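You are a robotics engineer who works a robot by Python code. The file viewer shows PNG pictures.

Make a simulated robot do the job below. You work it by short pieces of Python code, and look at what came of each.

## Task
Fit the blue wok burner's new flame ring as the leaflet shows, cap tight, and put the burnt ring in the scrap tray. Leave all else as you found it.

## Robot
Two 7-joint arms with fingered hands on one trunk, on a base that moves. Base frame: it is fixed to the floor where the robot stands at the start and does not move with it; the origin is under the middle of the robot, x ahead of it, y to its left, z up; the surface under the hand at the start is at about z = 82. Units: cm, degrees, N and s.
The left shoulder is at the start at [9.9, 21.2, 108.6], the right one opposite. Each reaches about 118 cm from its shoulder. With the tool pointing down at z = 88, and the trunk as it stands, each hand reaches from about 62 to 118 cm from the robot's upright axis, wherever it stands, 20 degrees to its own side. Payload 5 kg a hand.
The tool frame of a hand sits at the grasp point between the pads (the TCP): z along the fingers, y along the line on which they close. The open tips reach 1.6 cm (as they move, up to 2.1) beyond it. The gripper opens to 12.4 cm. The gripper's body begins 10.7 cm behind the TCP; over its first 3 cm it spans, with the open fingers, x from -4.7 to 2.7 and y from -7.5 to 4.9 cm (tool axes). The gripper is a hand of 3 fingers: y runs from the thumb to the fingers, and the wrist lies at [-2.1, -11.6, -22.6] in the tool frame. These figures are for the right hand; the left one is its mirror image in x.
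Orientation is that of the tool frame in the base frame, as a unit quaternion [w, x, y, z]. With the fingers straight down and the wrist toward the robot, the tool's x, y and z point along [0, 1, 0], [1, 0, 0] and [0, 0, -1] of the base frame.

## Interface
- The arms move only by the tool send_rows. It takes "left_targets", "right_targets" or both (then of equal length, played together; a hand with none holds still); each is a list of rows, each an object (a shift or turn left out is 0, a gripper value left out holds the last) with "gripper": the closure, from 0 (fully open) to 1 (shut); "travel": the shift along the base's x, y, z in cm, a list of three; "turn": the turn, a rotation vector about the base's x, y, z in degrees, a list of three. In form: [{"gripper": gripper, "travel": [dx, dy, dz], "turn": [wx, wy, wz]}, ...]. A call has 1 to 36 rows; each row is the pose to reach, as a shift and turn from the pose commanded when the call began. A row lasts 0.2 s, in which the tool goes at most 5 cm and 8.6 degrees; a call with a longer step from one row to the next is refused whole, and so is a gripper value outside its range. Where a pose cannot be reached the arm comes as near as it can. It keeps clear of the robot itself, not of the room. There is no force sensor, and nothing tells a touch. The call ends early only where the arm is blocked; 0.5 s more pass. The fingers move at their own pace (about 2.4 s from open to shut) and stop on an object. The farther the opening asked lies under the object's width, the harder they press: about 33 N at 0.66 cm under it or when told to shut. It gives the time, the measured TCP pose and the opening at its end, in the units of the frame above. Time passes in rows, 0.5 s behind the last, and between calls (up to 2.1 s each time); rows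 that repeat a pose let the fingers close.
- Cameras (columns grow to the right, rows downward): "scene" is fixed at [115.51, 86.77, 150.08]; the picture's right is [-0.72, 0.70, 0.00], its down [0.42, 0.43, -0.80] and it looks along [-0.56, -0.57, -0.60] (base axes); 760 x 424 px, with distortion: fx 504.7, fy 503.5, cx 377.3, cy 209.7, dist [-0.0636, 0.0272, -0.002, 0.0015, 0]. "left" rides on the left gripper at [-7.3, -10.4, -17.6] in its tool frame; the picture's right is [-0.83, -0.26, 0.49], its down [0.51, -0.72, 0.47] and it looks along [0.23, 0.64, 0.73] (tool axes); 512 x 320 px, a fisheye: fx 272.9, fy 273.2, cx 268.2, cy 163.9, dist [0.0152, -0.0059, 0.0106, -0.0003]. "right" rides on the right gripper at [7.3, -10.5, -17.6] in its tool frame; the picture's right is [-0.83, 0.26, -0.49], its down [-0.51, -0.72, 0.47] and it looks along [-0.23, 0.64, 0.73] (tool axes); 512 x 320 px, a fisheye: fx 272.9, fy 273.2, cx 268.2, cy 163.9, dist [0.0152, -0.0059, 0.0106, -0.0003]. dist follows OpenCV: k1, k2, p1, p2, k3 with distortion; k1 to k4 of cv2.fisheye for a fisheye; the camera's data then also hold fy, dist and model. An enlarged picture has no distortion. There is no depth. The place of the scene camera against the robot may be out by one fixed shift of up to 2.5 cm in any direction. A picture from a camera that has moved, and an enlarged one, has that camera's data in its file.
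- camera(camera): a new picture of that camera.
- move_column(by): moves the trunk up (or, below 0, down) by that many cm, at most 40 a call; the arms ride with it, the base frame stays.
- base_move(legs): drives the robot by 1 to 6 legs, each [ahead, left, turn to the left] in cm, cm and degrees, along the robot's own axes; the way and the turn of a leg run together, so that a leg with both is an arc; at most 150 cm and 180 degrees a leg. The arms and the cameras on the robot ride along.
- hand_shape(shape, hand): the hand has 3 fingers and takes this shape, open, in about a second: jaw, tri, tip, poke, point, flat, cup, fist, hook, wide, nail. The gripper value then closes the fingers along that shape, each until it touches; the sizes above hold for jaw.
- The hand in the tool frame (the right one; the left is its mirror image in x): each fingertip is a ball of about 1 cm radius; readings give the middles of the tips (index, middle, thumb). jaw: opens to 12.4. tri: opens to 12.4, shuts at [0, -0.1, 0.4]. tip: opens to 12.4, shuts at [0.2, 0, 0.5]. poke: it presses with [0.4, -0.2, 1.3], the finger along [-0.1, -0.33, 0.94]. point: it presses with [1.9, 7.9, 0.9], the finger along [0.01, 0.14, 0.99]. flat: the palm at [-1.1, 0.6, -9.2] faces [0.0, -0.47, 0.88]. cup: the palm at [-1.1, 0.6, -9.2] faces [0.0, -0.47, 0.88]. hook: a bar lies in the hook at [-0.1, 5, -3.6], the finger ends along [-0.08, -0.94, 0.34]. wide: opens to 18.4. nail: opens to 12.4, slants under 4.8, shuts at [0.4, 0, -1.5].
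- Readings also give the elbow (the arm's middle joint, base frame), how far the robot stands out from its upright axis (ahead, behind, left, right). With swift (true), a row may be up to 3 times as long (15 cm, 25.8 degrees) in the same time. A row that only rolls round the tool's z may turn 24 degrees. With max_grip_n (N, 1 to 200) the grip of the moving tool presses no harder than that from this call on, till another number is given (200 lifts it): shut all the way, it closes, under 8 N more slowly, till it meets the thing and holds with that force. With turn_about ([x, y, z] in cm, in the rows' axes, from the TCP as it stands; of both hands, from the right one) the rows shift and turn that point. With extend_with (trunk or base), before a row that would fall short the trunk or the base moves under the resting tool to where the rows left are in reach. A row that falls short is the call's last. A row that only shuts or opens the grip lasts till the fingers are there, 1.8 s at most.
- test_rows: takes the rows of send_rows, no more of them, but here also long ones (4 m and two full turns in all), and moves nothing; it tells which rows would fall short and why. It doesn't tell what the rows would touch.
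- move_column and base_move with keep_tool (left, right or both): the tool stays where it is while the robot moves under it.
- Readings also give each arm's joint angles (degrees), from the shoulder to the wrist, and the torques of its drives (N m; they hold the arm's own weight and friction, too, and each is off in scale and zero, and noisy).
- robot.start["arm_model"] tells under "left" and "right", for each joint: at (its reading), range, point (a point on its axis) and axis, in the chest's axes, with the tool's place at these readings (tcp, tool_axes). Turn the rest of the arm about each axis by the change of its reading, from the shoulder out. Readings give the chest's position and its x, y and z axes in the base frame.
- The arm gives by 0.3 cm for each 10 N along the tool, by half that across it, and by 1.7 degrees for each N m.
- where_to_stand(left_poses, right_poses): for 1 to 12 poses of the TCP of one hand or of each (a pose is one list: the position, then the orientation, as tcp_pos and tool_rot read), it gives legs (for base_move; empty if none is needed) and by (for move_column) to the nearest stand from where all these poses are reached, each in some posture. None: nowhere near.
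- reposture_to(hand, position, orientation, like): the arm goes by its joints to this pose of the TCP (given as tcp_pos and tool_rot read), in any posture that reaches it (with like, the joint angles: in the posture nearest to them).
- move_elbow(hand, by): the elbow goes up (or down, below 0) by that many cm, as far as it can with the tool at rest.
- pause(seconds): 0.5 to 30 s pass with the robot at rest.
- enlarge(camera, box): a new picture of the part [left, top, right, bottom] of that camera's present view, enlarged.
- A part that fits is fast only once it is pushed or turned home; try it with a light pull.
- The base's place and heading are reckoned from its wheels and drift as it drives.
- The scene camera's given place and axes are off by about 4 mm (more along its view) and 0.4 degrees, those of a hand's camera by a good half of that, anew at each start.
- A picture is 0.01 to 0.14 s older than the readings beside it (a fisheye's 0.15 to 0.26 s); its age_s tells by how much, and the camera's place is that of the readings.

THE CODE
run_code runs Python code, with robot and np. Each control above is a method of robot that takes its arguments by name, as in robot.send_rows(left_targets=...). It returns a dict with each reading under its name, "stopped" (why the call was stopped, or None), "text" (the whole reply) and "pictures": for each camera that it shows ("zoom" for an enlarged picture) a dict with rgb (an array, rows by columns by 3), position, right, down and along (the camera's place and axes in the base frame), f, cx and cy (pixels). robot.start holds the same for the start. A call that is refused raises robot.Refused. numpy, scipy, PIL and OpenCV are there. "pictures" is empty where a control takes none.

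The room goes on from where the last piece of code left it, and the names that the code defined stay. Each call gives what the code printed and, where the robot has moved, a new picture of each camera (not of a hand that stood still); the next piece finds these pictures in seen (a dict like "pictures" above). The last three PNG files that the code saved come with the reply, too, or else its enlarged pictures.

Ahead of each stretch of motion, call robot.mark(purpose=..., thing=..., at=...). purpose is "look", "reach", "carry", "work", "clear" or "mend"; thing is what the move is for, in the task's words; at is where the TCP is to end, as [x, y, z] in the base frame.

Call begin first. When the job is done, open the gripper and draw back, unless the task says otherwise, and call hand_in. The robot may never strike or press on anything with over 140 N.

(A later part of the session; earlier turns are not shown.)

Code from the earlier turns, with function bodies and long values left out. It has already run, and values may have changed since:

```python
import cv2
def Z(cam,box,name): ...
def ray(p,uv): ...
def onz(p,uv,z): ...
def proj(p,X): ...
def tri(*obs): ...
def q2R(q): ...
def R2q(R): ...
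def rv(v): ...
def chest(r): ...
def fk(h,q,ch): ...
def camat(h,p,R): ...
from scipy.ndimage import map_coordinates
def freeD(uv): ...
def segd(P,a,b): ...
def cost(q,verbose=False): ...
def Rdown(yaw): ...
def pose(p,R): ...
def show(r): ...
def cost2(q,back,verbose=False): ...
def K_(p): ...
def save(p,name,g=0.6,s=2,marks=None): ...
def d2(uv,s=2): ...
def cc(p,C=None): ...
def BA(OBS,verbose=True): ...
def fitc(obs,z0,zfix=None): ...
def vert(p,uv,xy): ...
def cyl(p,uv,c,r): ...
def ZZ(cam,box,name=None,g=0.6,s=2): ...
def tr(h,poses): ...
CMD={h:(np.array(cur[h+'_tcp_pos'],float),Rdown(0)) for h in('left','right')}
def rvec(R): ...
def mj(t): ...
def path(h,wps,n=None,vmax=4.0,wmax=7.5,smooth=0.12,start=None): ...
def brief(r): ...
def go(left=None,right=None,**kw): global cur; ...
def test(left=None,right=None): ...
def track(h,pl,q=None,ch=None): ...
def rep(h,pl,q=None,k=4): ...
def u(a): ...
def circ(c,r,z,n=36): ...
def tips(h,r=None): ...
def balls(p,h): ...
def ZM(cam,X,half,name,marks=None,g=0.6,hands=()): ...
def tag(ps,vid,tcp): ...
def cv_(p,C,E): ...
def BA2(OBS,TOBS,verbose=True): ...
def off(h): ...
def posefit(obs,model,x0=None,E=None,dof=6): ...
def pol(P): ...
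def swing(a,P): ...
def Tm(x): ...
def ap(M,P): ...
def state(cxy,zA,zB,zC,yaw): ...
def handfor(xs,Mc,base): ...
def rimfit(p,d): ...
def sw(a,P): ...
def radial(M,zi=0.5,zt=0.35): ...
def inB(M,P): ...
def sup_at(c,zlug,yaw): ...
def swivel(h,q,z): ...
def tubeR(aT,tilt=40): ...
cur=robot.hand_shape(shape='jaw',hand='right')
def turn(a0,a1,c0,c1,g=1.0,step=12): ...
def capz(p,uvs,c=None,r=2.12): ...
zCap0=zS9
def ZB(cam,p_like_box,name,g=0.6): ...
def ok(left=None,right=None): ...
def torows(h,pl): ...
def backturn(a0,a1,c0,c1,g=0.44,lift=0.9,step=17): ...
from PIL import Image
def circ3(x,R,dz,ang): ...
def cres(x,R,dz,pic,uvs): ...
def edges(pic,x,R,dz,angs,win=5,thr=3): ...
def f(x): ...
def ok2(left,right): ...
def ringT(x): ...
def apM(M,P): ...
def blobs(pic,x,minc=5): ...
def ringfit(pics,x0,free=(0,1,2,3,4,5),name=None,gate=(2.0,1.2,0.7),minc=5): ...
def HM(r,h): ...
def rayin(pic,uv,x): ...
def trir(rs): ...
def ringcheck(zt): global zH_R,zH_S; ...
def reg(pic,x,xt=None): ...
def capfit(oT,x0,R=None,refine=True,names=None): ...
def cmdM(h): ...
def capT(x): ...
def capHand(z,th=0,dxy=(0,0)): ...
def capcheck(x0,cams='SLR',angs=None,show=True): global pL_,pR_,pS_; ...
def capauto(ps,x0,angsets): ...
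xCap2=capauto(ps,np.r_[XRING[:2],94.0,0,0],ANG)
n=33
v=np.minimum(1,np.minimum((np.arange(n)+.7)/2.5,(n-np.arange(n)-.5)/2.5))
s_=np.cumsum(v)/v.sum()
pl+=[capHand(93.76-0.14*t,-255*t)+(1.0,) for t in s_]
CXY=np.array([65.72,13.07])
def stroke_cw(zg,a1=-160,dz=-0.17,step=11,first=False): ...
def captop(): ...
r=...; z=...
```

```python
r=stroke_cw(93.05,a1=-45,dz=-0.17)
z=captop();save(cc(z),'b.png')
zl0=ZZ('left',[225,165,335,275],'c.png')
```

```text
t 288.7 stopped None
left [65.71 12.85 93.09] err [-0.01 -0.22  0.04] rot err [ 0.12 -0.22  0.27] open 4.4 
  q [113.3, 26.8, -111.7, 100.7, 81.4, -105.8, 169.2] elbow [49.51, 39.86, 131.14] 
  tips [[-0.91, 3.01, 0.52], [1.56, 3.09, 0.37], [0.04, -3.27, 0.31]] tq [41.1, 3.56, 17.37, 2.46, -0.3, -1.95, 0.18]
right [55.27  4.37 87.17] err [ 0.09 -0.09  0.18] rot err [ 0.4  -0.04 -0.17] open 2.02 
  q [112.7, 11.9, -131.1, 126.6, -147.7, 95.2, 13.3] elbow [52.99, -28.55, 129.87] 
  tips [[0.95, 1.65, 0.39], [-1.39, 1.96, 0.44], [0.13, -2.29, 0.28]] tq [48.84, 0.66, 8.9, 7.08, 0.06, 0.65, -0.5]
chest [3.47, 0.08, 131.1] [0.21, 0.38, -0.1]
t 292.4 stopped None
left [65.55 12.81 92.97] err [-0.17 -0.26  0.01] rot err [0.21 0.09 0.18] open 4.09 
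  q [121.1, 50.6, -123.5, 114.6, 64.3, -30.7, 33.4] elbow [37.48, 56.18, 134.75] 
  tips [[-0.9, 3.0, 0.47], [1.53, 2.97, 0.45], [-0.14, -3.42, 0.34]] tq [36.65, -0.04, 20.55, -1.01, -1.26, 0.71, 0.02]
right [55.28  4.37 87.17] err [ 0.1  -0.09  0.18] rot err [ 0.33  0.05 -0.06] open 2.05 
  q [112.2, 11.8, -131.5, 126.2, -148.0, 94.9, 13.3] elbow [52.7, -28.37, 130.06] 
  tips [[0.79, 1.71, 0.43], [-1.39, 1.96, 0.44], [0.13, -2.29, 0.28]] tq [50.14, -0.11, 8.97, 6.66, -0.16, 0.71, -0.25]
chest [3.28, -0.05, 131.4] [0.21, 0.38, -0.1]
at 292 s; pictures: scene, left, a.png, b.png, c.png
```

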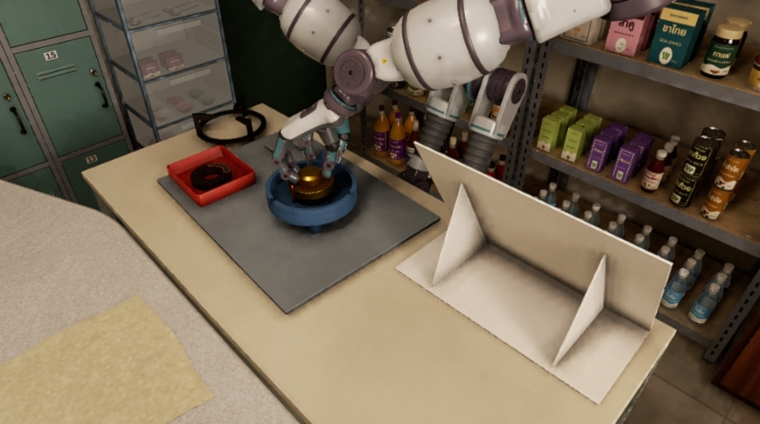

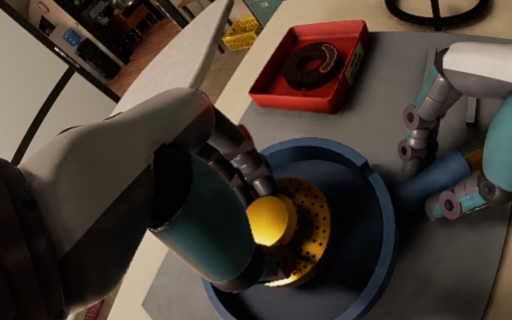

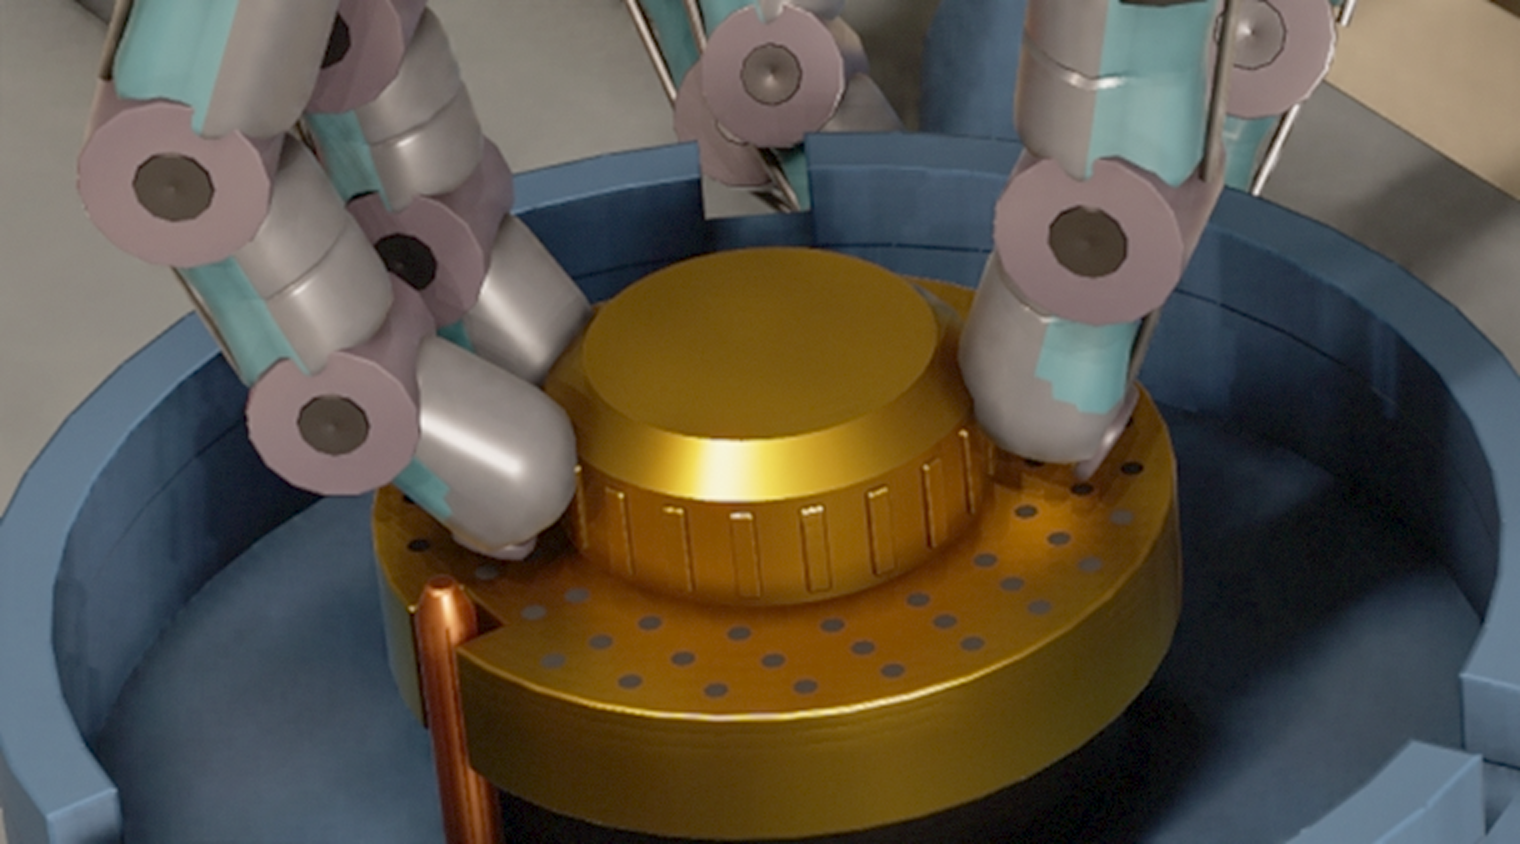

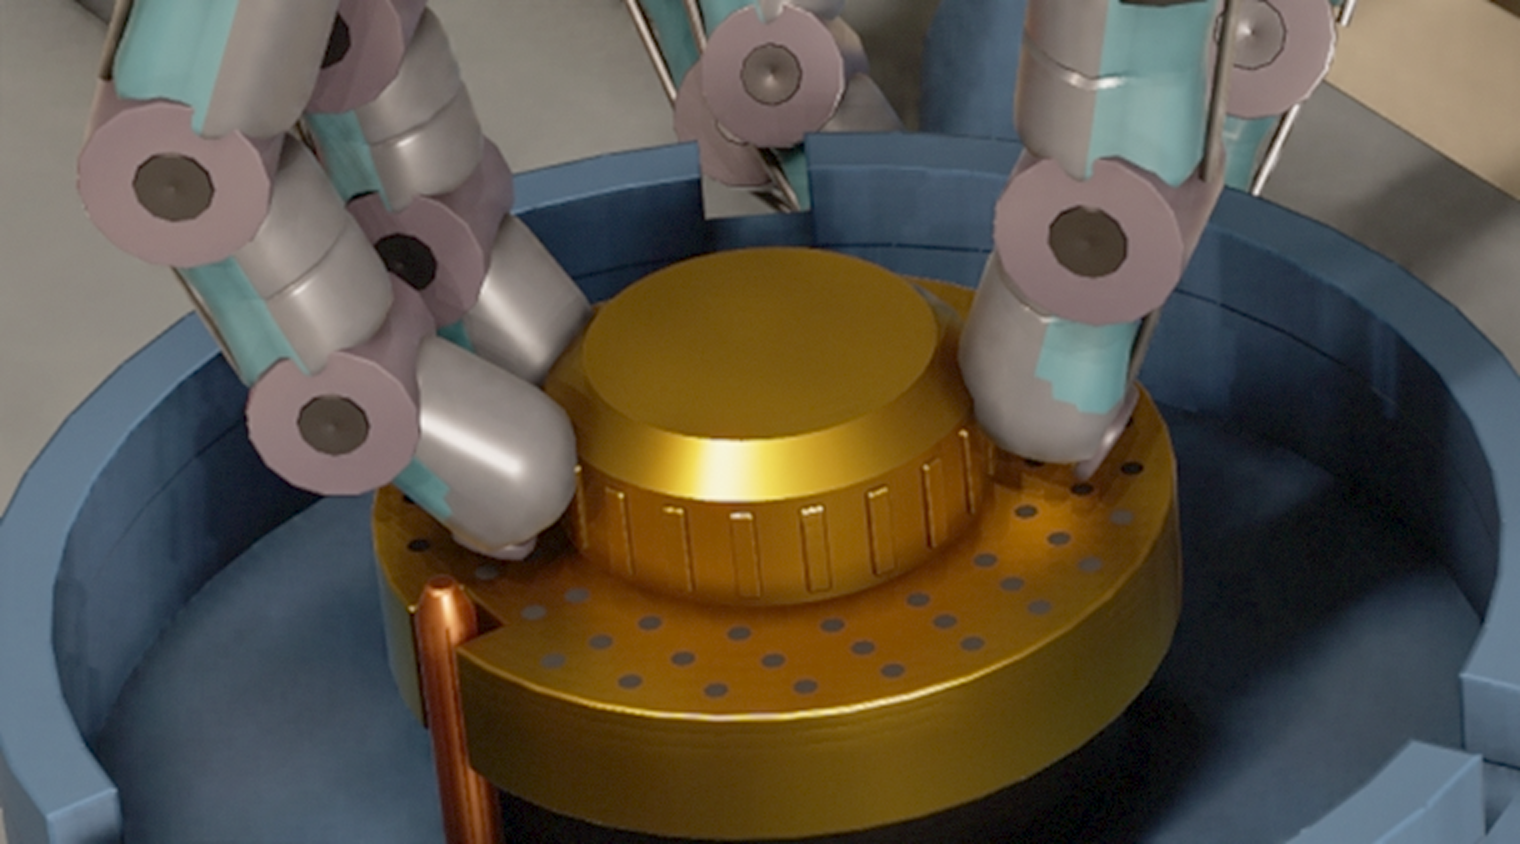

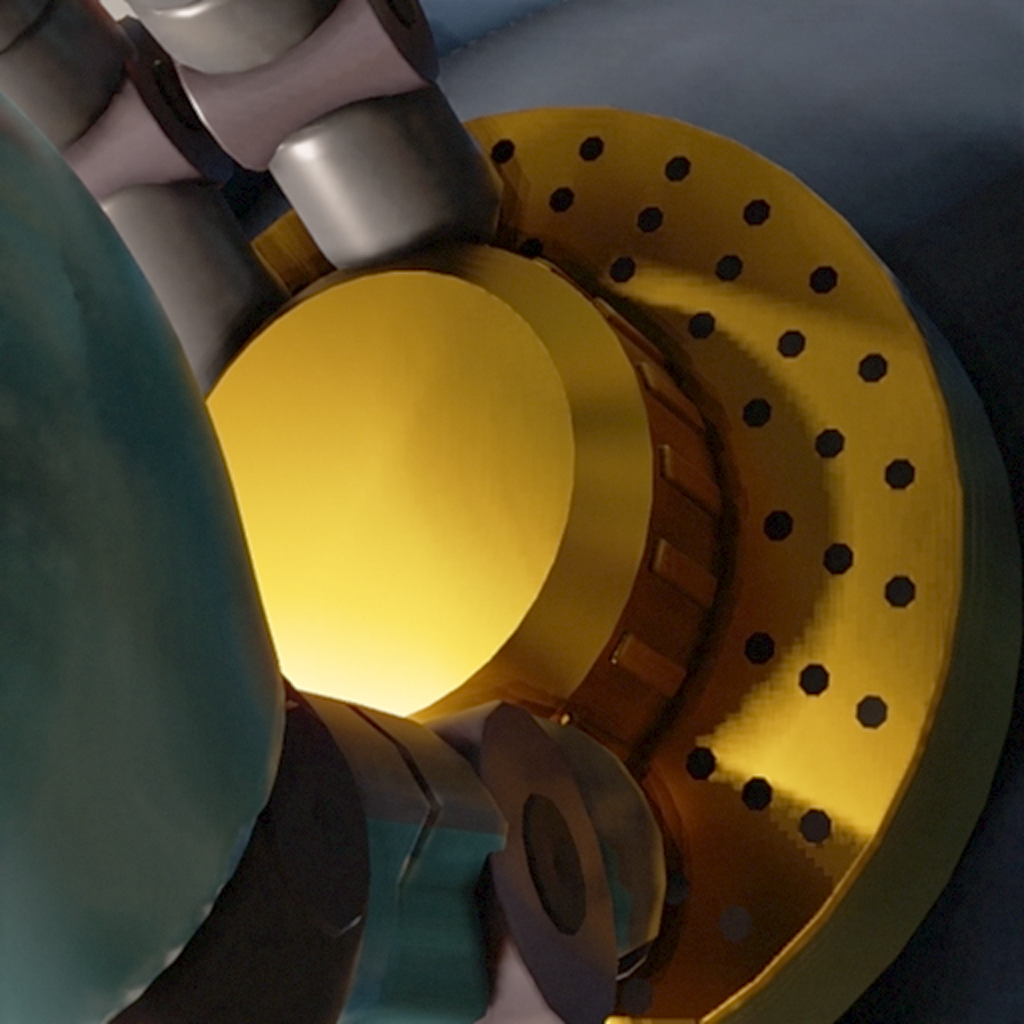

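```python
a=-45;c=np.array(CMD['left'][0])
robot.mark(purpose='work',thing='brass cap',at=list(c))
for k in range(2):
    c1=c+[0,0,-0.02]
    r=go(left=turn(a,a-45,c,c1,step=8));a-=45;c=c1
    ez=rvec(q2R(cur['left_tool_rot'])@CMD['left'][1].T)[2];tq=cur['left_joint torques'][6]
    print('yaw',a,'lag',ez,'tq',tq)
    if ez>0.7 or tq<-0.35: break
z=captop()
zl1=ZZ('left',[225,165,335,275],'c.png')
```

```text
t 294.4 stopped None
left [65.37 12.88 93.03] err [-0.35 -0.19  0.09] rot err [-0.    0.11  0.34] open 4.09 
  q [112.3, 49.3, -110.1, 101.0, 118.8, -45.1, -55.0] elbow [39.12, 55.59, 130.06] 
  tips [[-0.9, 3.0, 0.47], [1.53, 2.97, 0.45], [-0.1, -3.27, 0.27]] tq [39.24, 1.3, 22.28, -0.35, -0.5, 2.45, -0.2]
right [55.26  4.37 87.17] err [ 0.08 -0.09  0.18] rot err [ 0.24 -0.1  -0.  ] open 2.08 
  q [113.0, 12.0, -131.1, 126.7, -147.8, 95.3, 13.2] elbow [52.63, -28.25, 129.54] 
  tips [[0.79, 1.71, 0.43], [-1.39, 1.96, 0.44], [0.13, -2.29, 0.28]] tq [49.1, -0.86, 9.68, 7.83, 0.12, 0.54, -0.44]
chest [3.52, 0.18, 131.0] [0.21, 0.38, -0.1]
yaw -90 lag 0.3437735311697664 tq -0.2
t 296.6 stopped None
left [65.45 13.05 92.99] err [-0.27 -0.02  0.07] rot err [-0.02  0.26  1.21] open 4.1 
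  q [107.5, 39.6, -104.0, 87.0, 127.1, -75.0, -96.5] elbow [43.99, 48.7, 127.85] 
  tips [[-0.82, 3.2, 0.48], [1.64, 2.95, 0.41], [-0.55, -3.31, 0.25]] tq [42.16, 2.14, 20.2, 3.12, 0.49, -0.52, -0.23]
right [55.28  4.39 87.17] err [ 0.1  -0.07  0.18] rot err [ 0.26  0.03 -0.2 ] open 2.08 
  q [112.4, 11.8, -131.3, 126.3, -147.9, 95.0, 13.3] elbow [52.79, -28.18, 129.83] 
  tips [[0.79, 1.71, 0.43], [-1.39, 1.96, 0.44], [0.13, -2.29, 0.28]] tq [50.53, 1.07, 8.82, 7.78, -0.06, 0.71, -0.52]
chest [3.39, -0.04, 131.39] [0.21, 0.38, -0.1]
yaw -135 lag 1.2056968291467547 tq -0.23
at 297 s; pictures: scene, left, a.png, c.png
```

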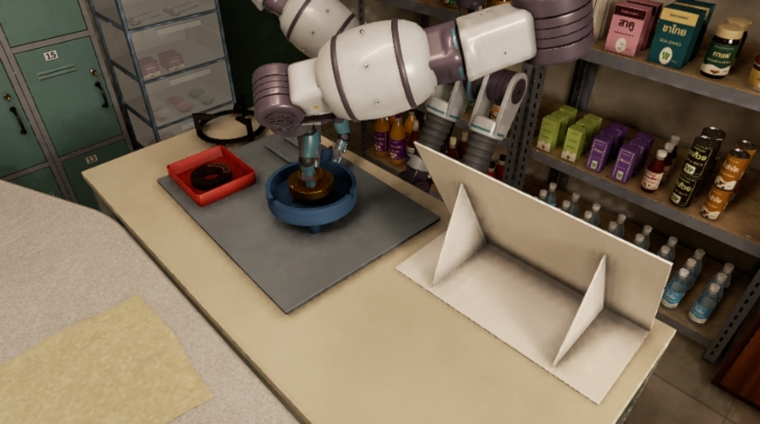

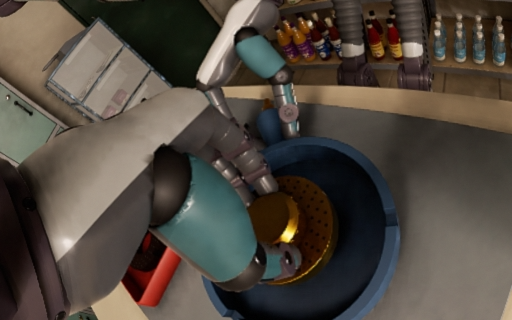

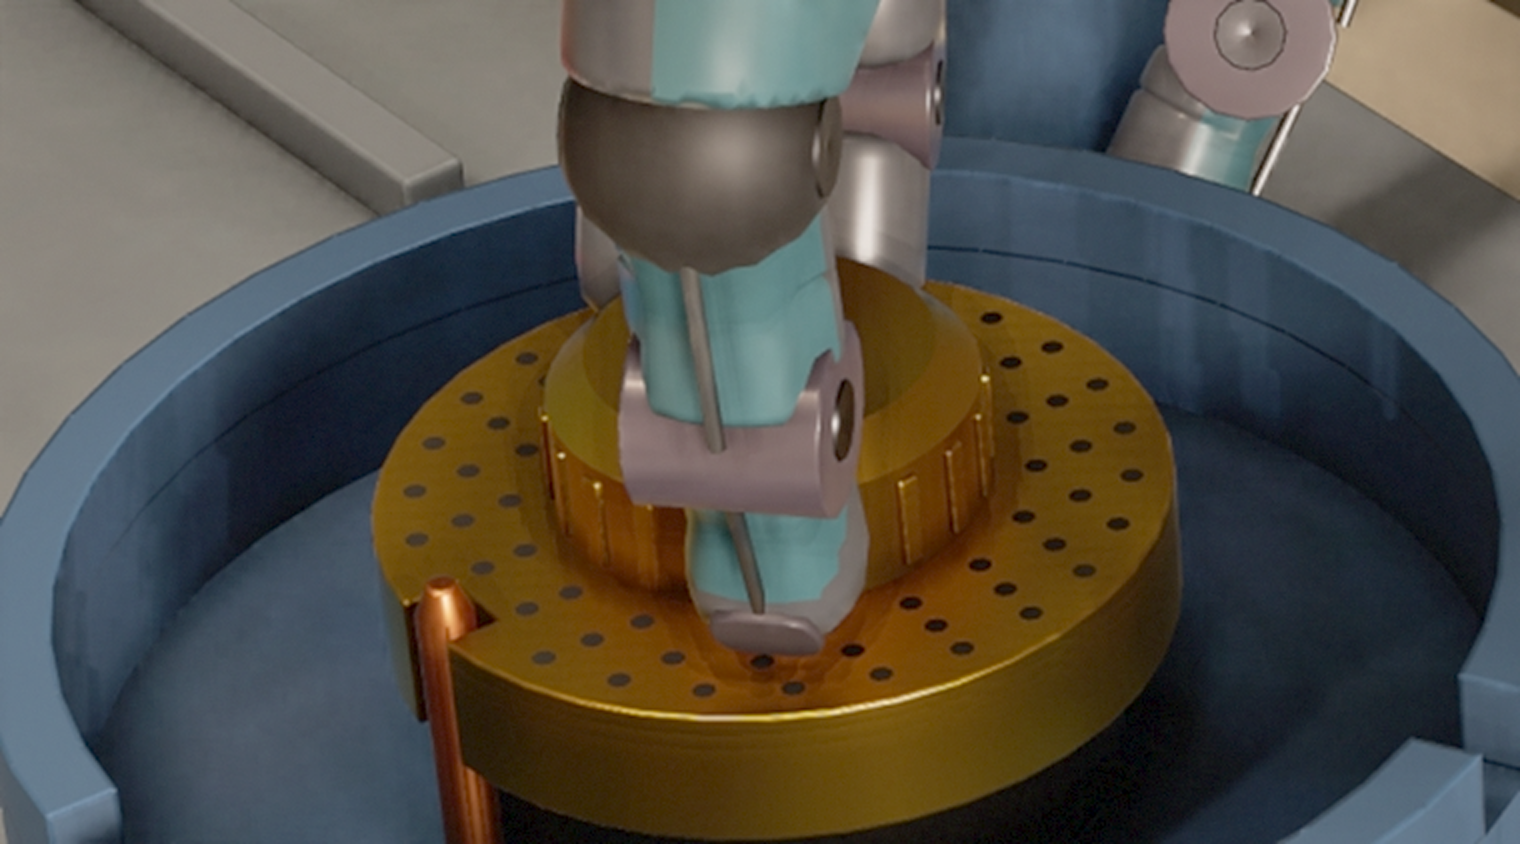

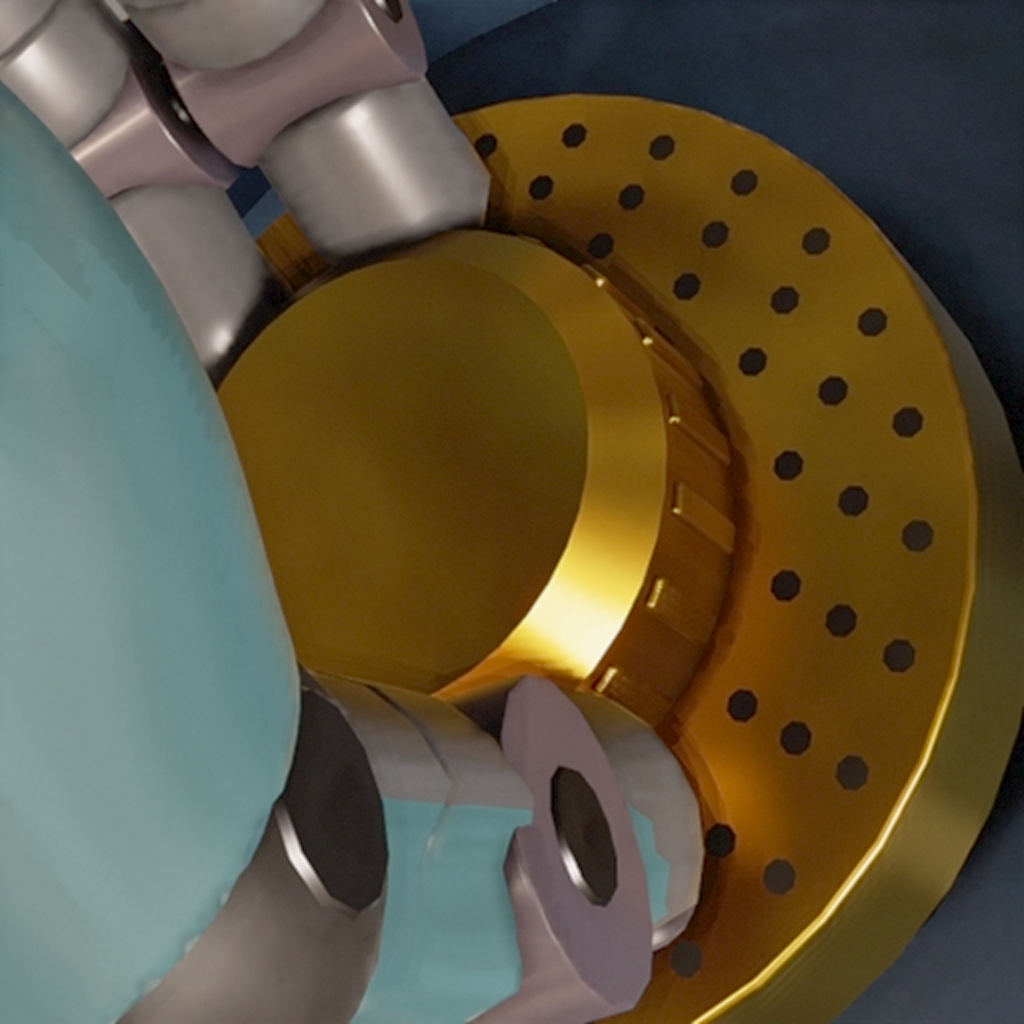

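```python
zT0=z
r=go(left=turn(-135,-160,c,c,step=6))
z=captop()
zl2=ZZ('left',[225,165,335,275],'c.png')
def ribphase(p,ztop=93.17):
    q=cc(p);A=np.arange(-25,140,.5);im=p['rgb'].astype(np.float32).sum(2);out=0
    rows=[]
    for dz in np.arange(-0.65,-1.9,-0.04):
        U=proj(q,np.c_[65.70+2.64*np.cos(np.radians(A)),13.12+2.64*np.sin(np.radians(A)),np.full(len(A),ztop+dz)])
        rows.append(map_coordinates(im,[U[:,1],U[:,0]],order=1))
    return np.array(rows)
im=np.vstack([ribphase(zT0),np.zeros((3,330)),ribphase(z),np.zeros((3,330)),ribphase(zCap0) if isinstance(zCap0,dict) else np.zeros((3,330))])
Image.fromarray(cv2.resize((255*(np.clip(im/500,0,1))**.6).astype(np.uint8),None,fx=4,fy=4,interpolation=cv2.INTER_CUBIC)).save('b.png')
```

```text
t 298.5 stopped None
left [65.81 12.63 93.05] err [ 0.09 -0.44  0.13] rot err [-0.13 -0.19  2.02] open 4.06 
  q [108.1, 33.8, -104.6, 82.8, 124.7, -87.8, -114.5] elbow [46.92, 45.09, 127.95] 
  tips [[-0.71, 3.38, 0.46], [1.6, 2.66, 0.41], [-0.17, -3.21, 0.24]] tq [42.12, 6.7, 15.43, 2.82, -0.41, -3.63, -0.26]
right [55.22  4.44 87.16] err [ 0.04 -0.02  0.17] rot err [0.37 0.18 0.09] open 2.08 
  q [112.6, 11.8, -131.1, 126.5, -147.8, 95.2, 13.3] elbow [52.47, -28.32, 130.02] 
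  tips [[0.79, 1.71, 0.43], [-1.39, 1.96, 0.44], [0.13, -2.29, 0.28]] tq [49.61, 3.38, 7.71, 5.59, 0.4, 1.25, -0.48]
chest [3.49, -0.09, 131.24] [0.21, 0.38, -0.1]
at 298 s; pictures: scene, left, a.png, c.png, b.png
```

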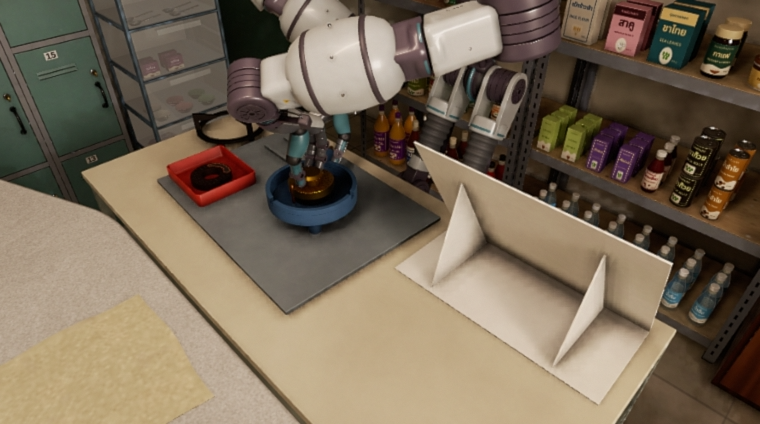

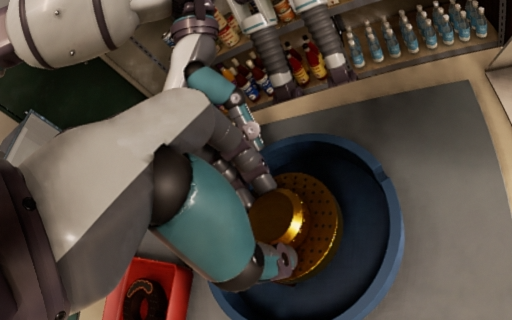

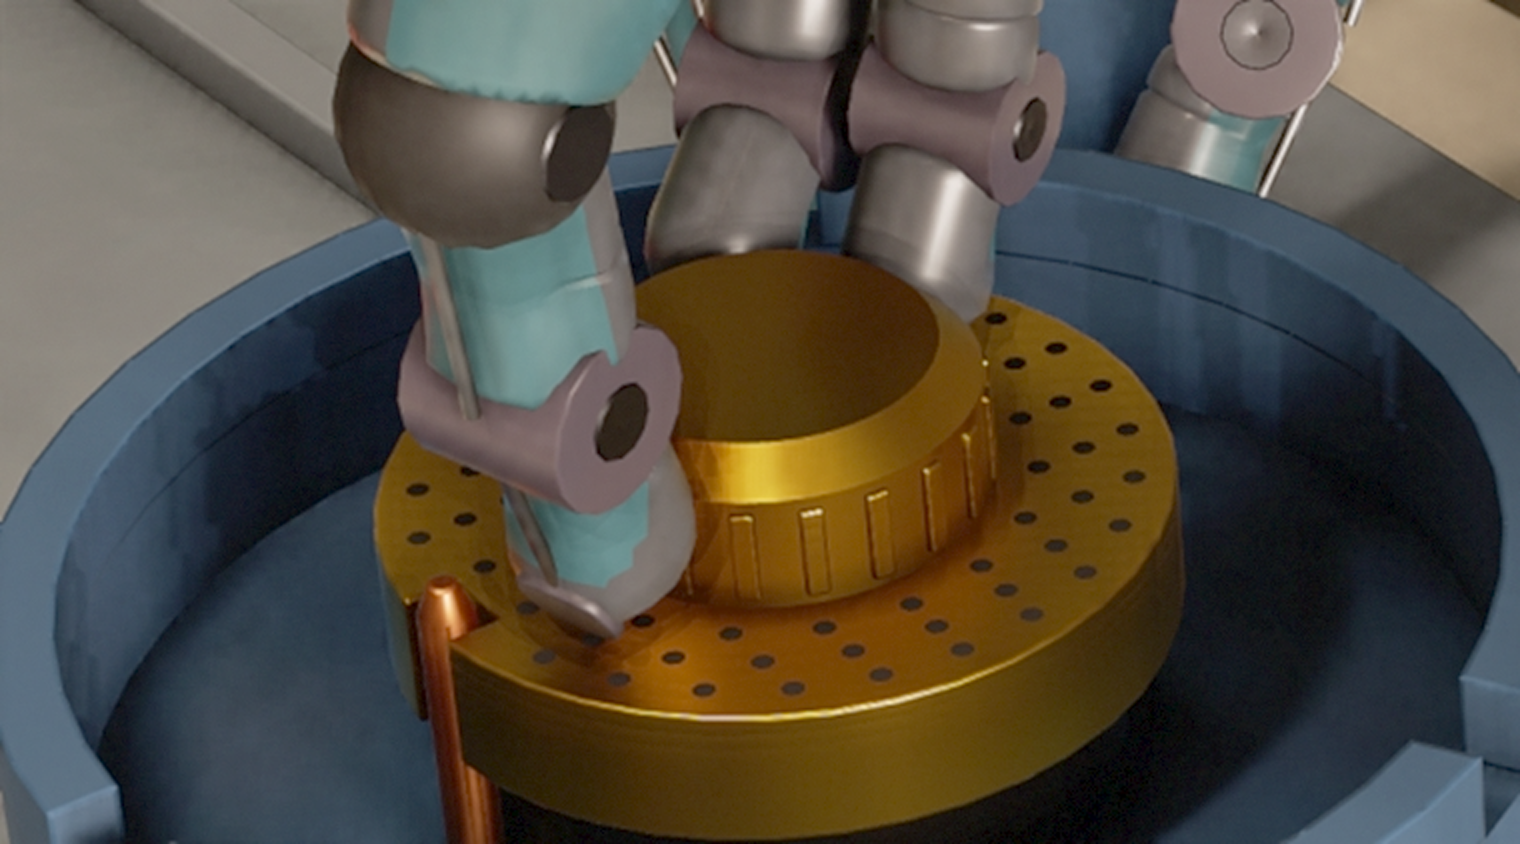

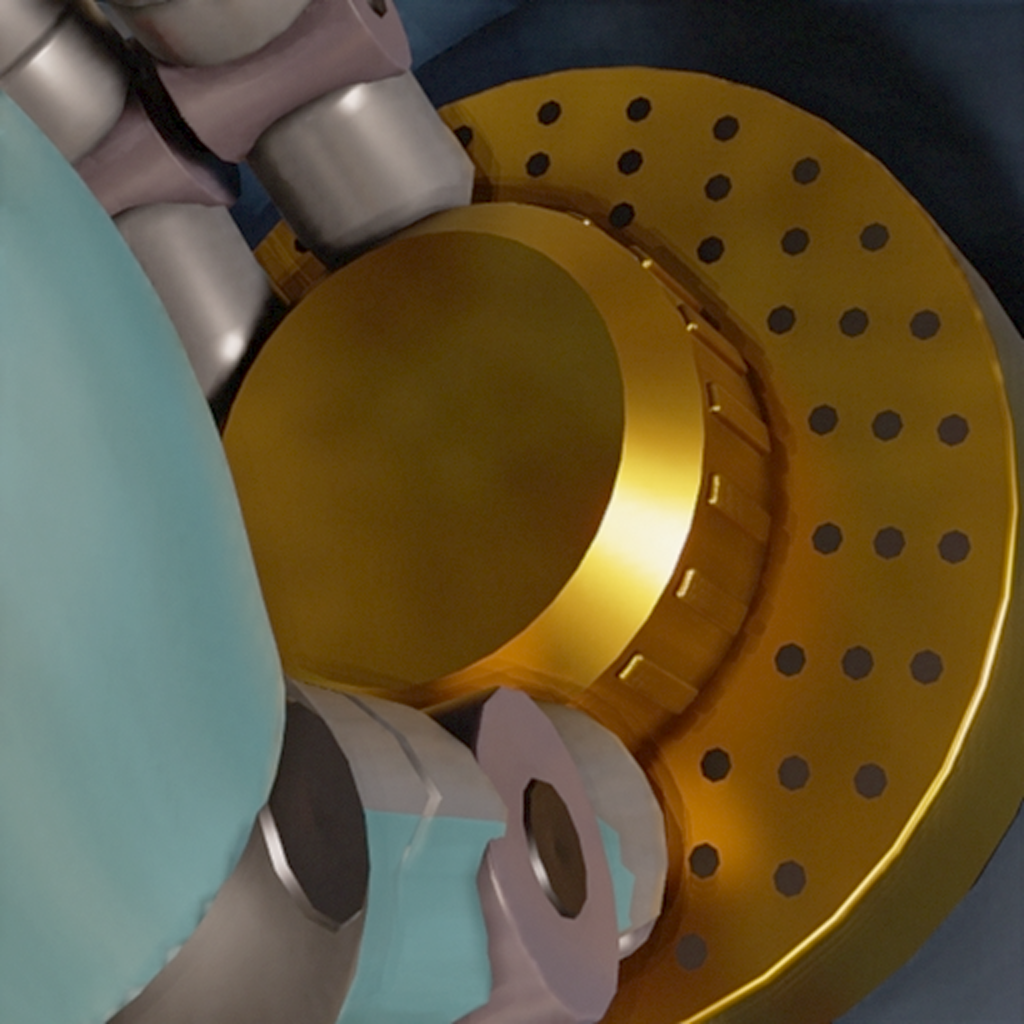

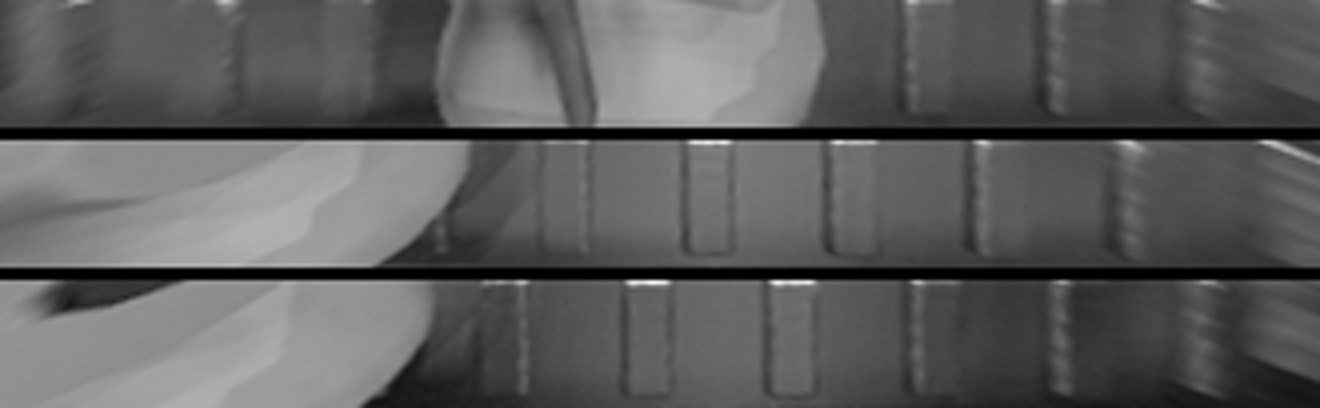

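```python
zT1=z
def prof(p,x0,x1,y0,y1):
    im=(255*(p['rgb']/255.)**.6).astype(np.float32)
    return im[y0:y1,x0:x1].mean(1)
def edgey(p,x0,x1,y0,y1):
    g=np.linalg.norm(np.diff(prof(p,x0,x1,y0,y1),axis=0),axis=1);i=g.argmax();w=g[max(i-2,0):i+3]**2
    return y0+.5+(np.arange(max(i-2,0),max(i-2,0)+len(w))*w).sum()/w.sum()
def heights(p):
    a=edgey(p,378,388,212,228);b=edgey(p,378,388,243,256);r1=edgey(p,470,490,62,76);r2=edgey(p,218,223,282,292)
    print('top-front %.2f chamfer %.2f rim %.2f pin %.2f'%(a,b,r1,r2),p['cx'],p['cy'],p['f'])
for p in (zCap0,zT1,zT0): heights(p)
save(cc(zCap0),'a.png')
```

```text
top-front 221.38 chamfer 251.79 rim 68.89 pin 288.95 969.2 505.9 4400.3
top-front 220.43 chamfer 250.72 rim 73.79 pin 287.69 969.2 505.9 4400.3
top-front 213.15 chamfer 244.47 rim 68.15 pin 287.96 969.2 505.9 4400.3
at 298 s; pictures: a.png
```

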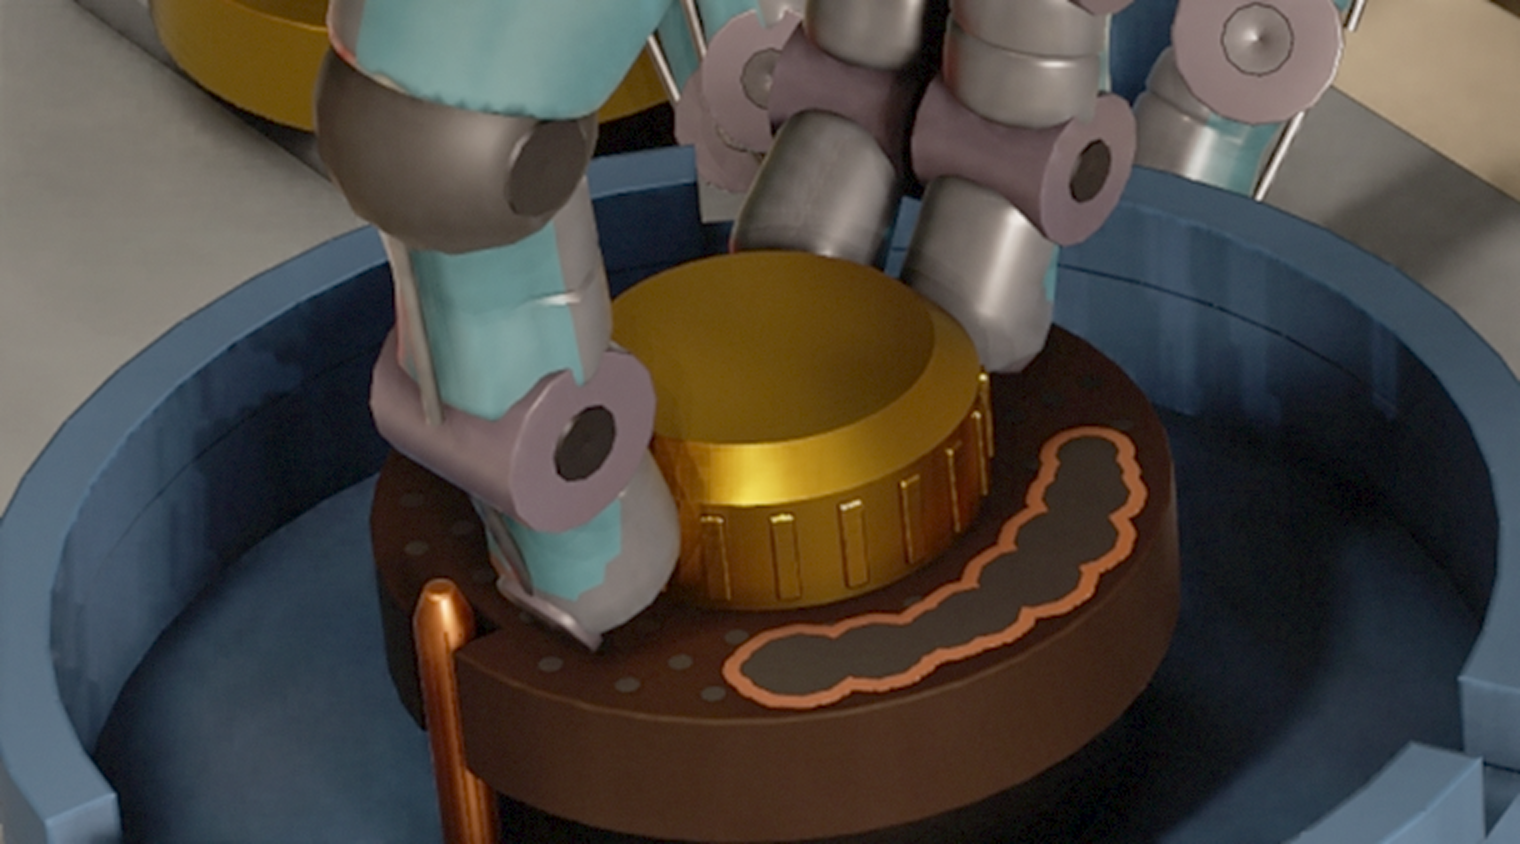

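```python
c0=np.array(CMD['left'][0]);c1=np.r_[CXY,93.0]
pl=[(c0+[0,0,0.05],Rdown(-158),0.44)]*3+[(c0+[0,0,0.3],Rdown(a),0.44) for a in(-153,-145,-133,-122)]+[(c1,Rdown(-116),0.46),(c1,Rdown(-114),0.5),(c1,Rdown(-114),1.0),(c1,Rdown(-114),1.0),(c1,Rdown(-114),1.0)]
robot.mark(purpose='work',thing='brass cap',at=list(c1))
r=go(left=pl)
zA=captop()
r=go(left=turn(-114,-156,c1,c1-[0,0,0.08],step=6))
z=captop()
im=np.vstack([ribphase(zT1),np.zeros((3,330)),ribphase(zA),np.zeros((3,330)),ribphase(z),np.zeros((3,330)),ribphase(zCap0)])
Image.fromarray(cv2.resize((255*(np.clip(im/500,0,1))**.6).astype(np.uint8),None,fx=4,fy=4,interpolation=cv2.INTER_CUBIC)).save('b.png')
heights(z)
```

```text
t 301.6 stopped None
left [65.69 12.99 93.  ] err [-0.03 -0.08  0.  ] rot err [ 0.    0.   -0.13] open 5.07 
  q [108.4, 44.4, -104.9, 92.7, 125.7, -62.1, -80.2] elbow [42.08, 52.41, 128.36] 
  tips [[-0.86, 3.69, 0.51], [1.45, 2.97, 0.49], [-0.03, -3.77, 0.28]] tq [38.72, 2.99, 20.3, 3.77, 0.56, 0.12, 0.33]
right [55.2   4.45 87.09] err [ 0.02 -0.01  0.1 ] rot err [ 0.37  0.07 -0.16] open 2.08 
  q [112.6, 11.9, -131.2, 126.5, -147.8, 95.2, 13.3] elbow [52.49, -28.5, 129.95] 
  tips [[0.79, 1.71, 0.43], [-1.39, 1.96, 0.44], [0.13, -2.29, 0.28]] tq [51.02, 1.6, 7.57, 5.65, 0.08, 1.14, -0.45]
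chest [3.33, 0.02, 131.24] [0.21, 0.38, -0.1]
t 304.2 stopped None
left [65.52 13.27 92.93] err [-0.2   0.2   0.01] rot err [0.   0.   1.73] open 4.0 
  q [108.4, 35.1, -104.6, 83.6, 125.4, -86.3, -111.9] elbow [46.26, 45.88, 127.7] 
  tips [[-0.91, 3.15, 0.38], [1.73, 3.05, 0.39], [-0.81, -3.05, 0.25]] tq [43.38, -2.95, 21.15, 4.35, 0.85, 0.87, -0.84]
right [55.18  4.45 87.09] err [-0.   -0.01  0.1 ] rot err [ 0.32  0.2  -0.19] open 2.07 
  q [112.8, 12.0, -131.0, 126.7, -147.6, 95.3, 13.3] elbow [52.67, -28.27, 129.95] 
  tips [[0.9, 1.72, 0.43], [-1.63, 1.98, 0.42], [0.13, -2.29, 0.28]] tq [51.35, 0.41, 9.35, 5.82, -0.41, 0.84, -0.42]
chest [3.35, 0.01, 131.11] [0.21, 0.39, -0.1]
top-front 223.53 chamfer 248.82 rim 73.63 pin 287.26 969.2 505.9 4400.3
at 304 s; pictures: scene, left, a.png, b.png
```

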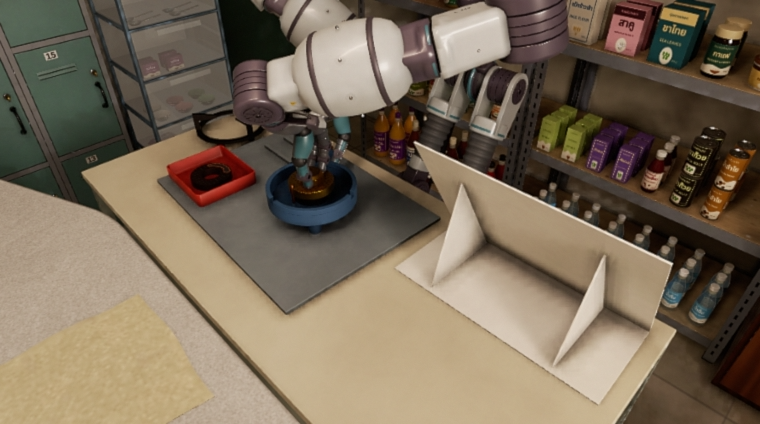

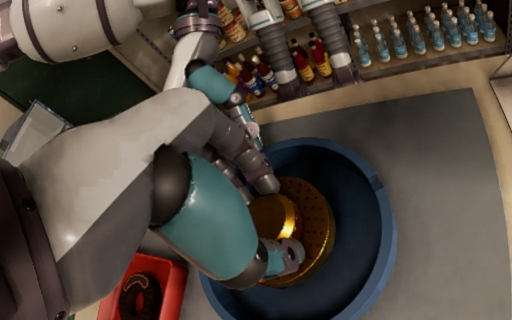

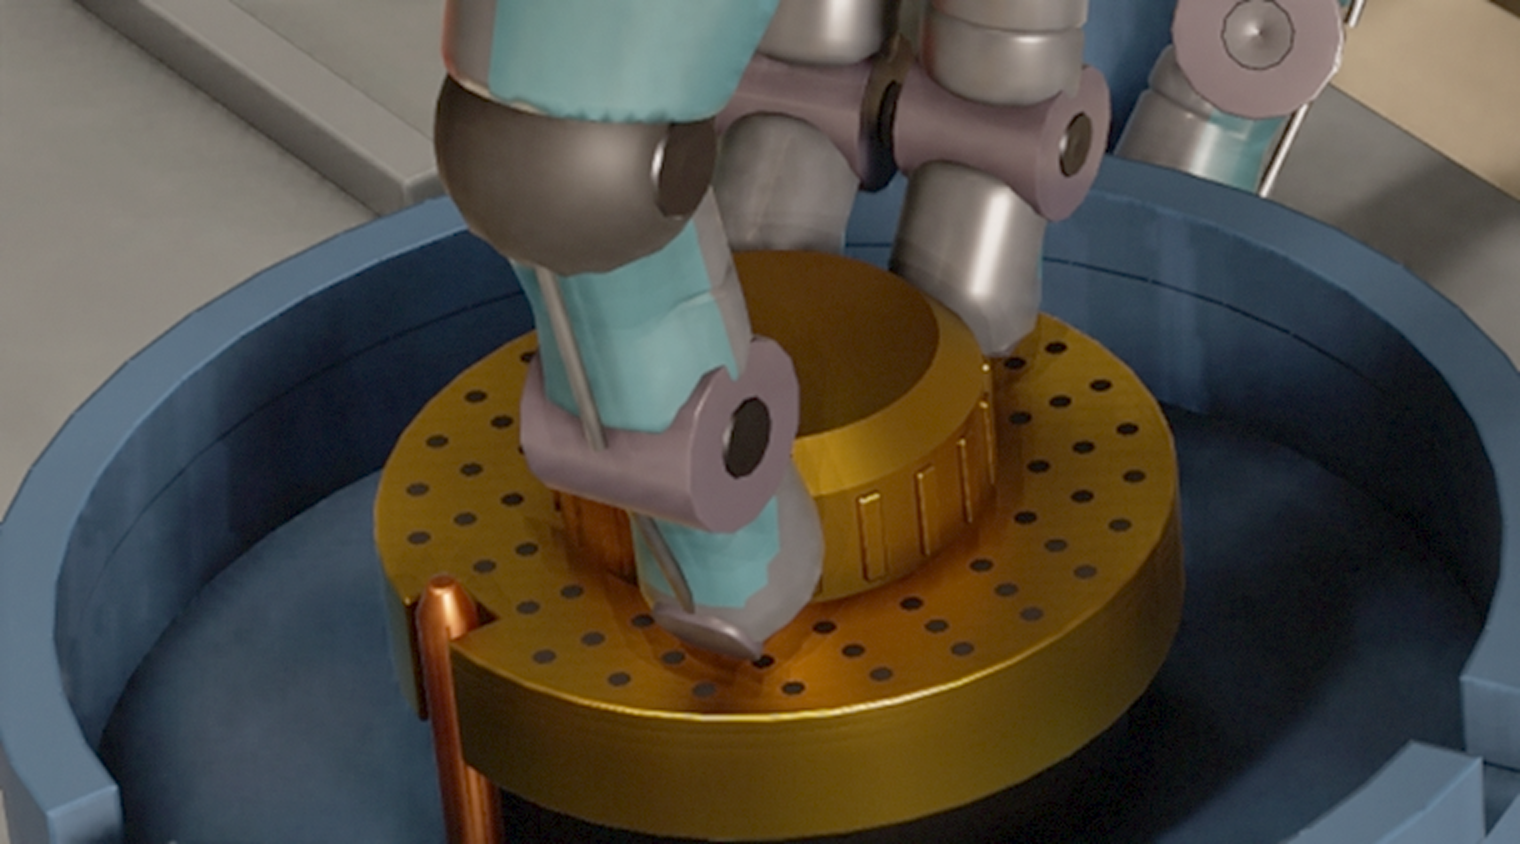

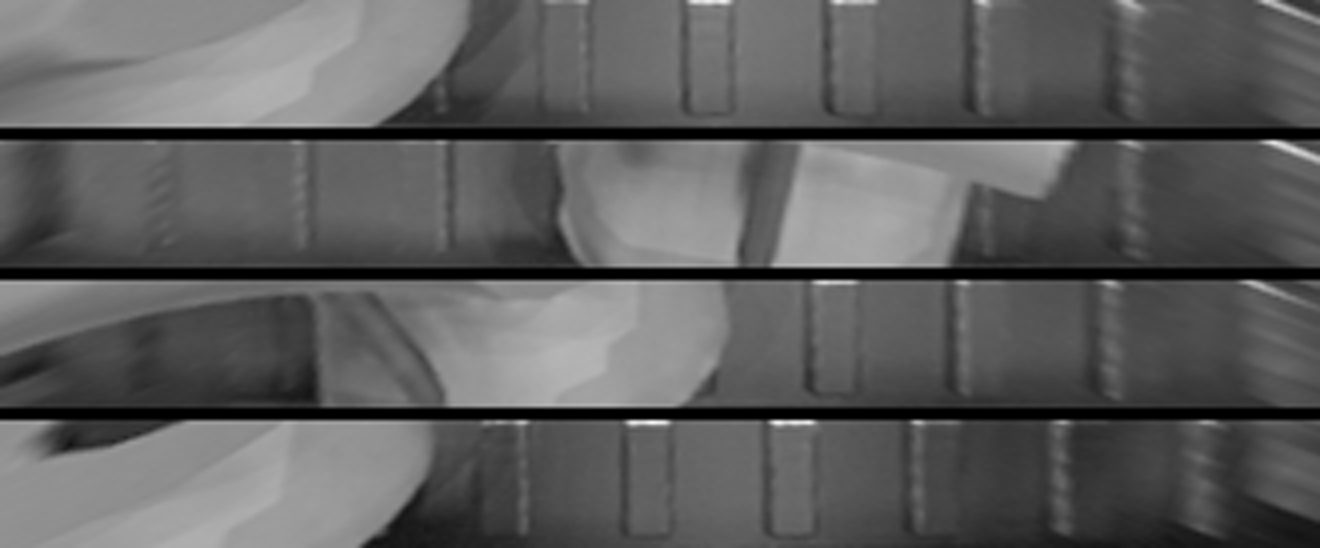

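```python
zT2=z
c=np.array(CMD['left'][0])
r=go(left=[(c,Rdown(a),1.0) for a in(-158,-161,-163,-164)])
z=captop()
im=np.vstack([ribphase(zT1),np.zeros((3,330)),ribphase(zT2),np.zeros((3,330)),ribphase(z),np.zeros((3,330)),ribphase(zCap0)])
Image.fromarray(cv2.resize((255*(np.clip(im/500,0,1))**.6).astype(np.uint8),None,fx=4,fy=4,interpolation=cv2.INTER_CUBIC)).save('b.png')
for p in (zCap0,zT1,zT2,z): print(edgey(p,392,400,118,132),edgey(p,420,430,204,222),edgey(p,218,223,282,292),edgey(p,380,390,350,364))
```

```text
t 305.5 stopped None
left [65.58 13.13 93.02] err [-0.14  0.06  0.1 ] rot err [-0.18  0.14  1.5 ] open 3.99 
  q [108.1, 33.0, -105.0, 82.3, 124.0, -90.1, -118.0] elbow [47.17, 44.23, 127.56] 
  tips [[-1.01, 3.1, 0.42], [1.57, 2.97, 0.41], [0.14, -3.3, 0.32]] tq [44.16, -0.73, 20.17, 3.89, 0.76, -0.61, -0.52]
right [55.15  4.48 87.09] err [-0.03  0.02  0.1 ] rot err [ 0.35  0.21 -0.29] open 2.05 
  q [112.4, 11.8, -131.1, 126.4, -147.7, 95.2, 13.4] elbow [52.68, -28.14, 129.77] 
  tips [[0.9, 1.72, 0.43], [-1.59, 1.88, 0.41], [0.13, -2.29, 0.28]] tq [54.01, 3.3, 8.85, 4.76, -0.34, 1.22, -0.34]
chest [3.4, 0.04, 131.25] [0.21, 0.38, -0.1]
125.4067955855029 212.29106205761215 288.9481910536666 352.4923124953252
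124.28632623072235 212.20115022836762 287.6944054867714 359.243957012861
124.47586826896097 211.86357067142285 287.2614065161105 356.70937632636924
121.48539703223892 210.16111229196113 286.2475173629423 356.8662965766443
at 305 s; pictures: scene, left, a.png, b.png
```

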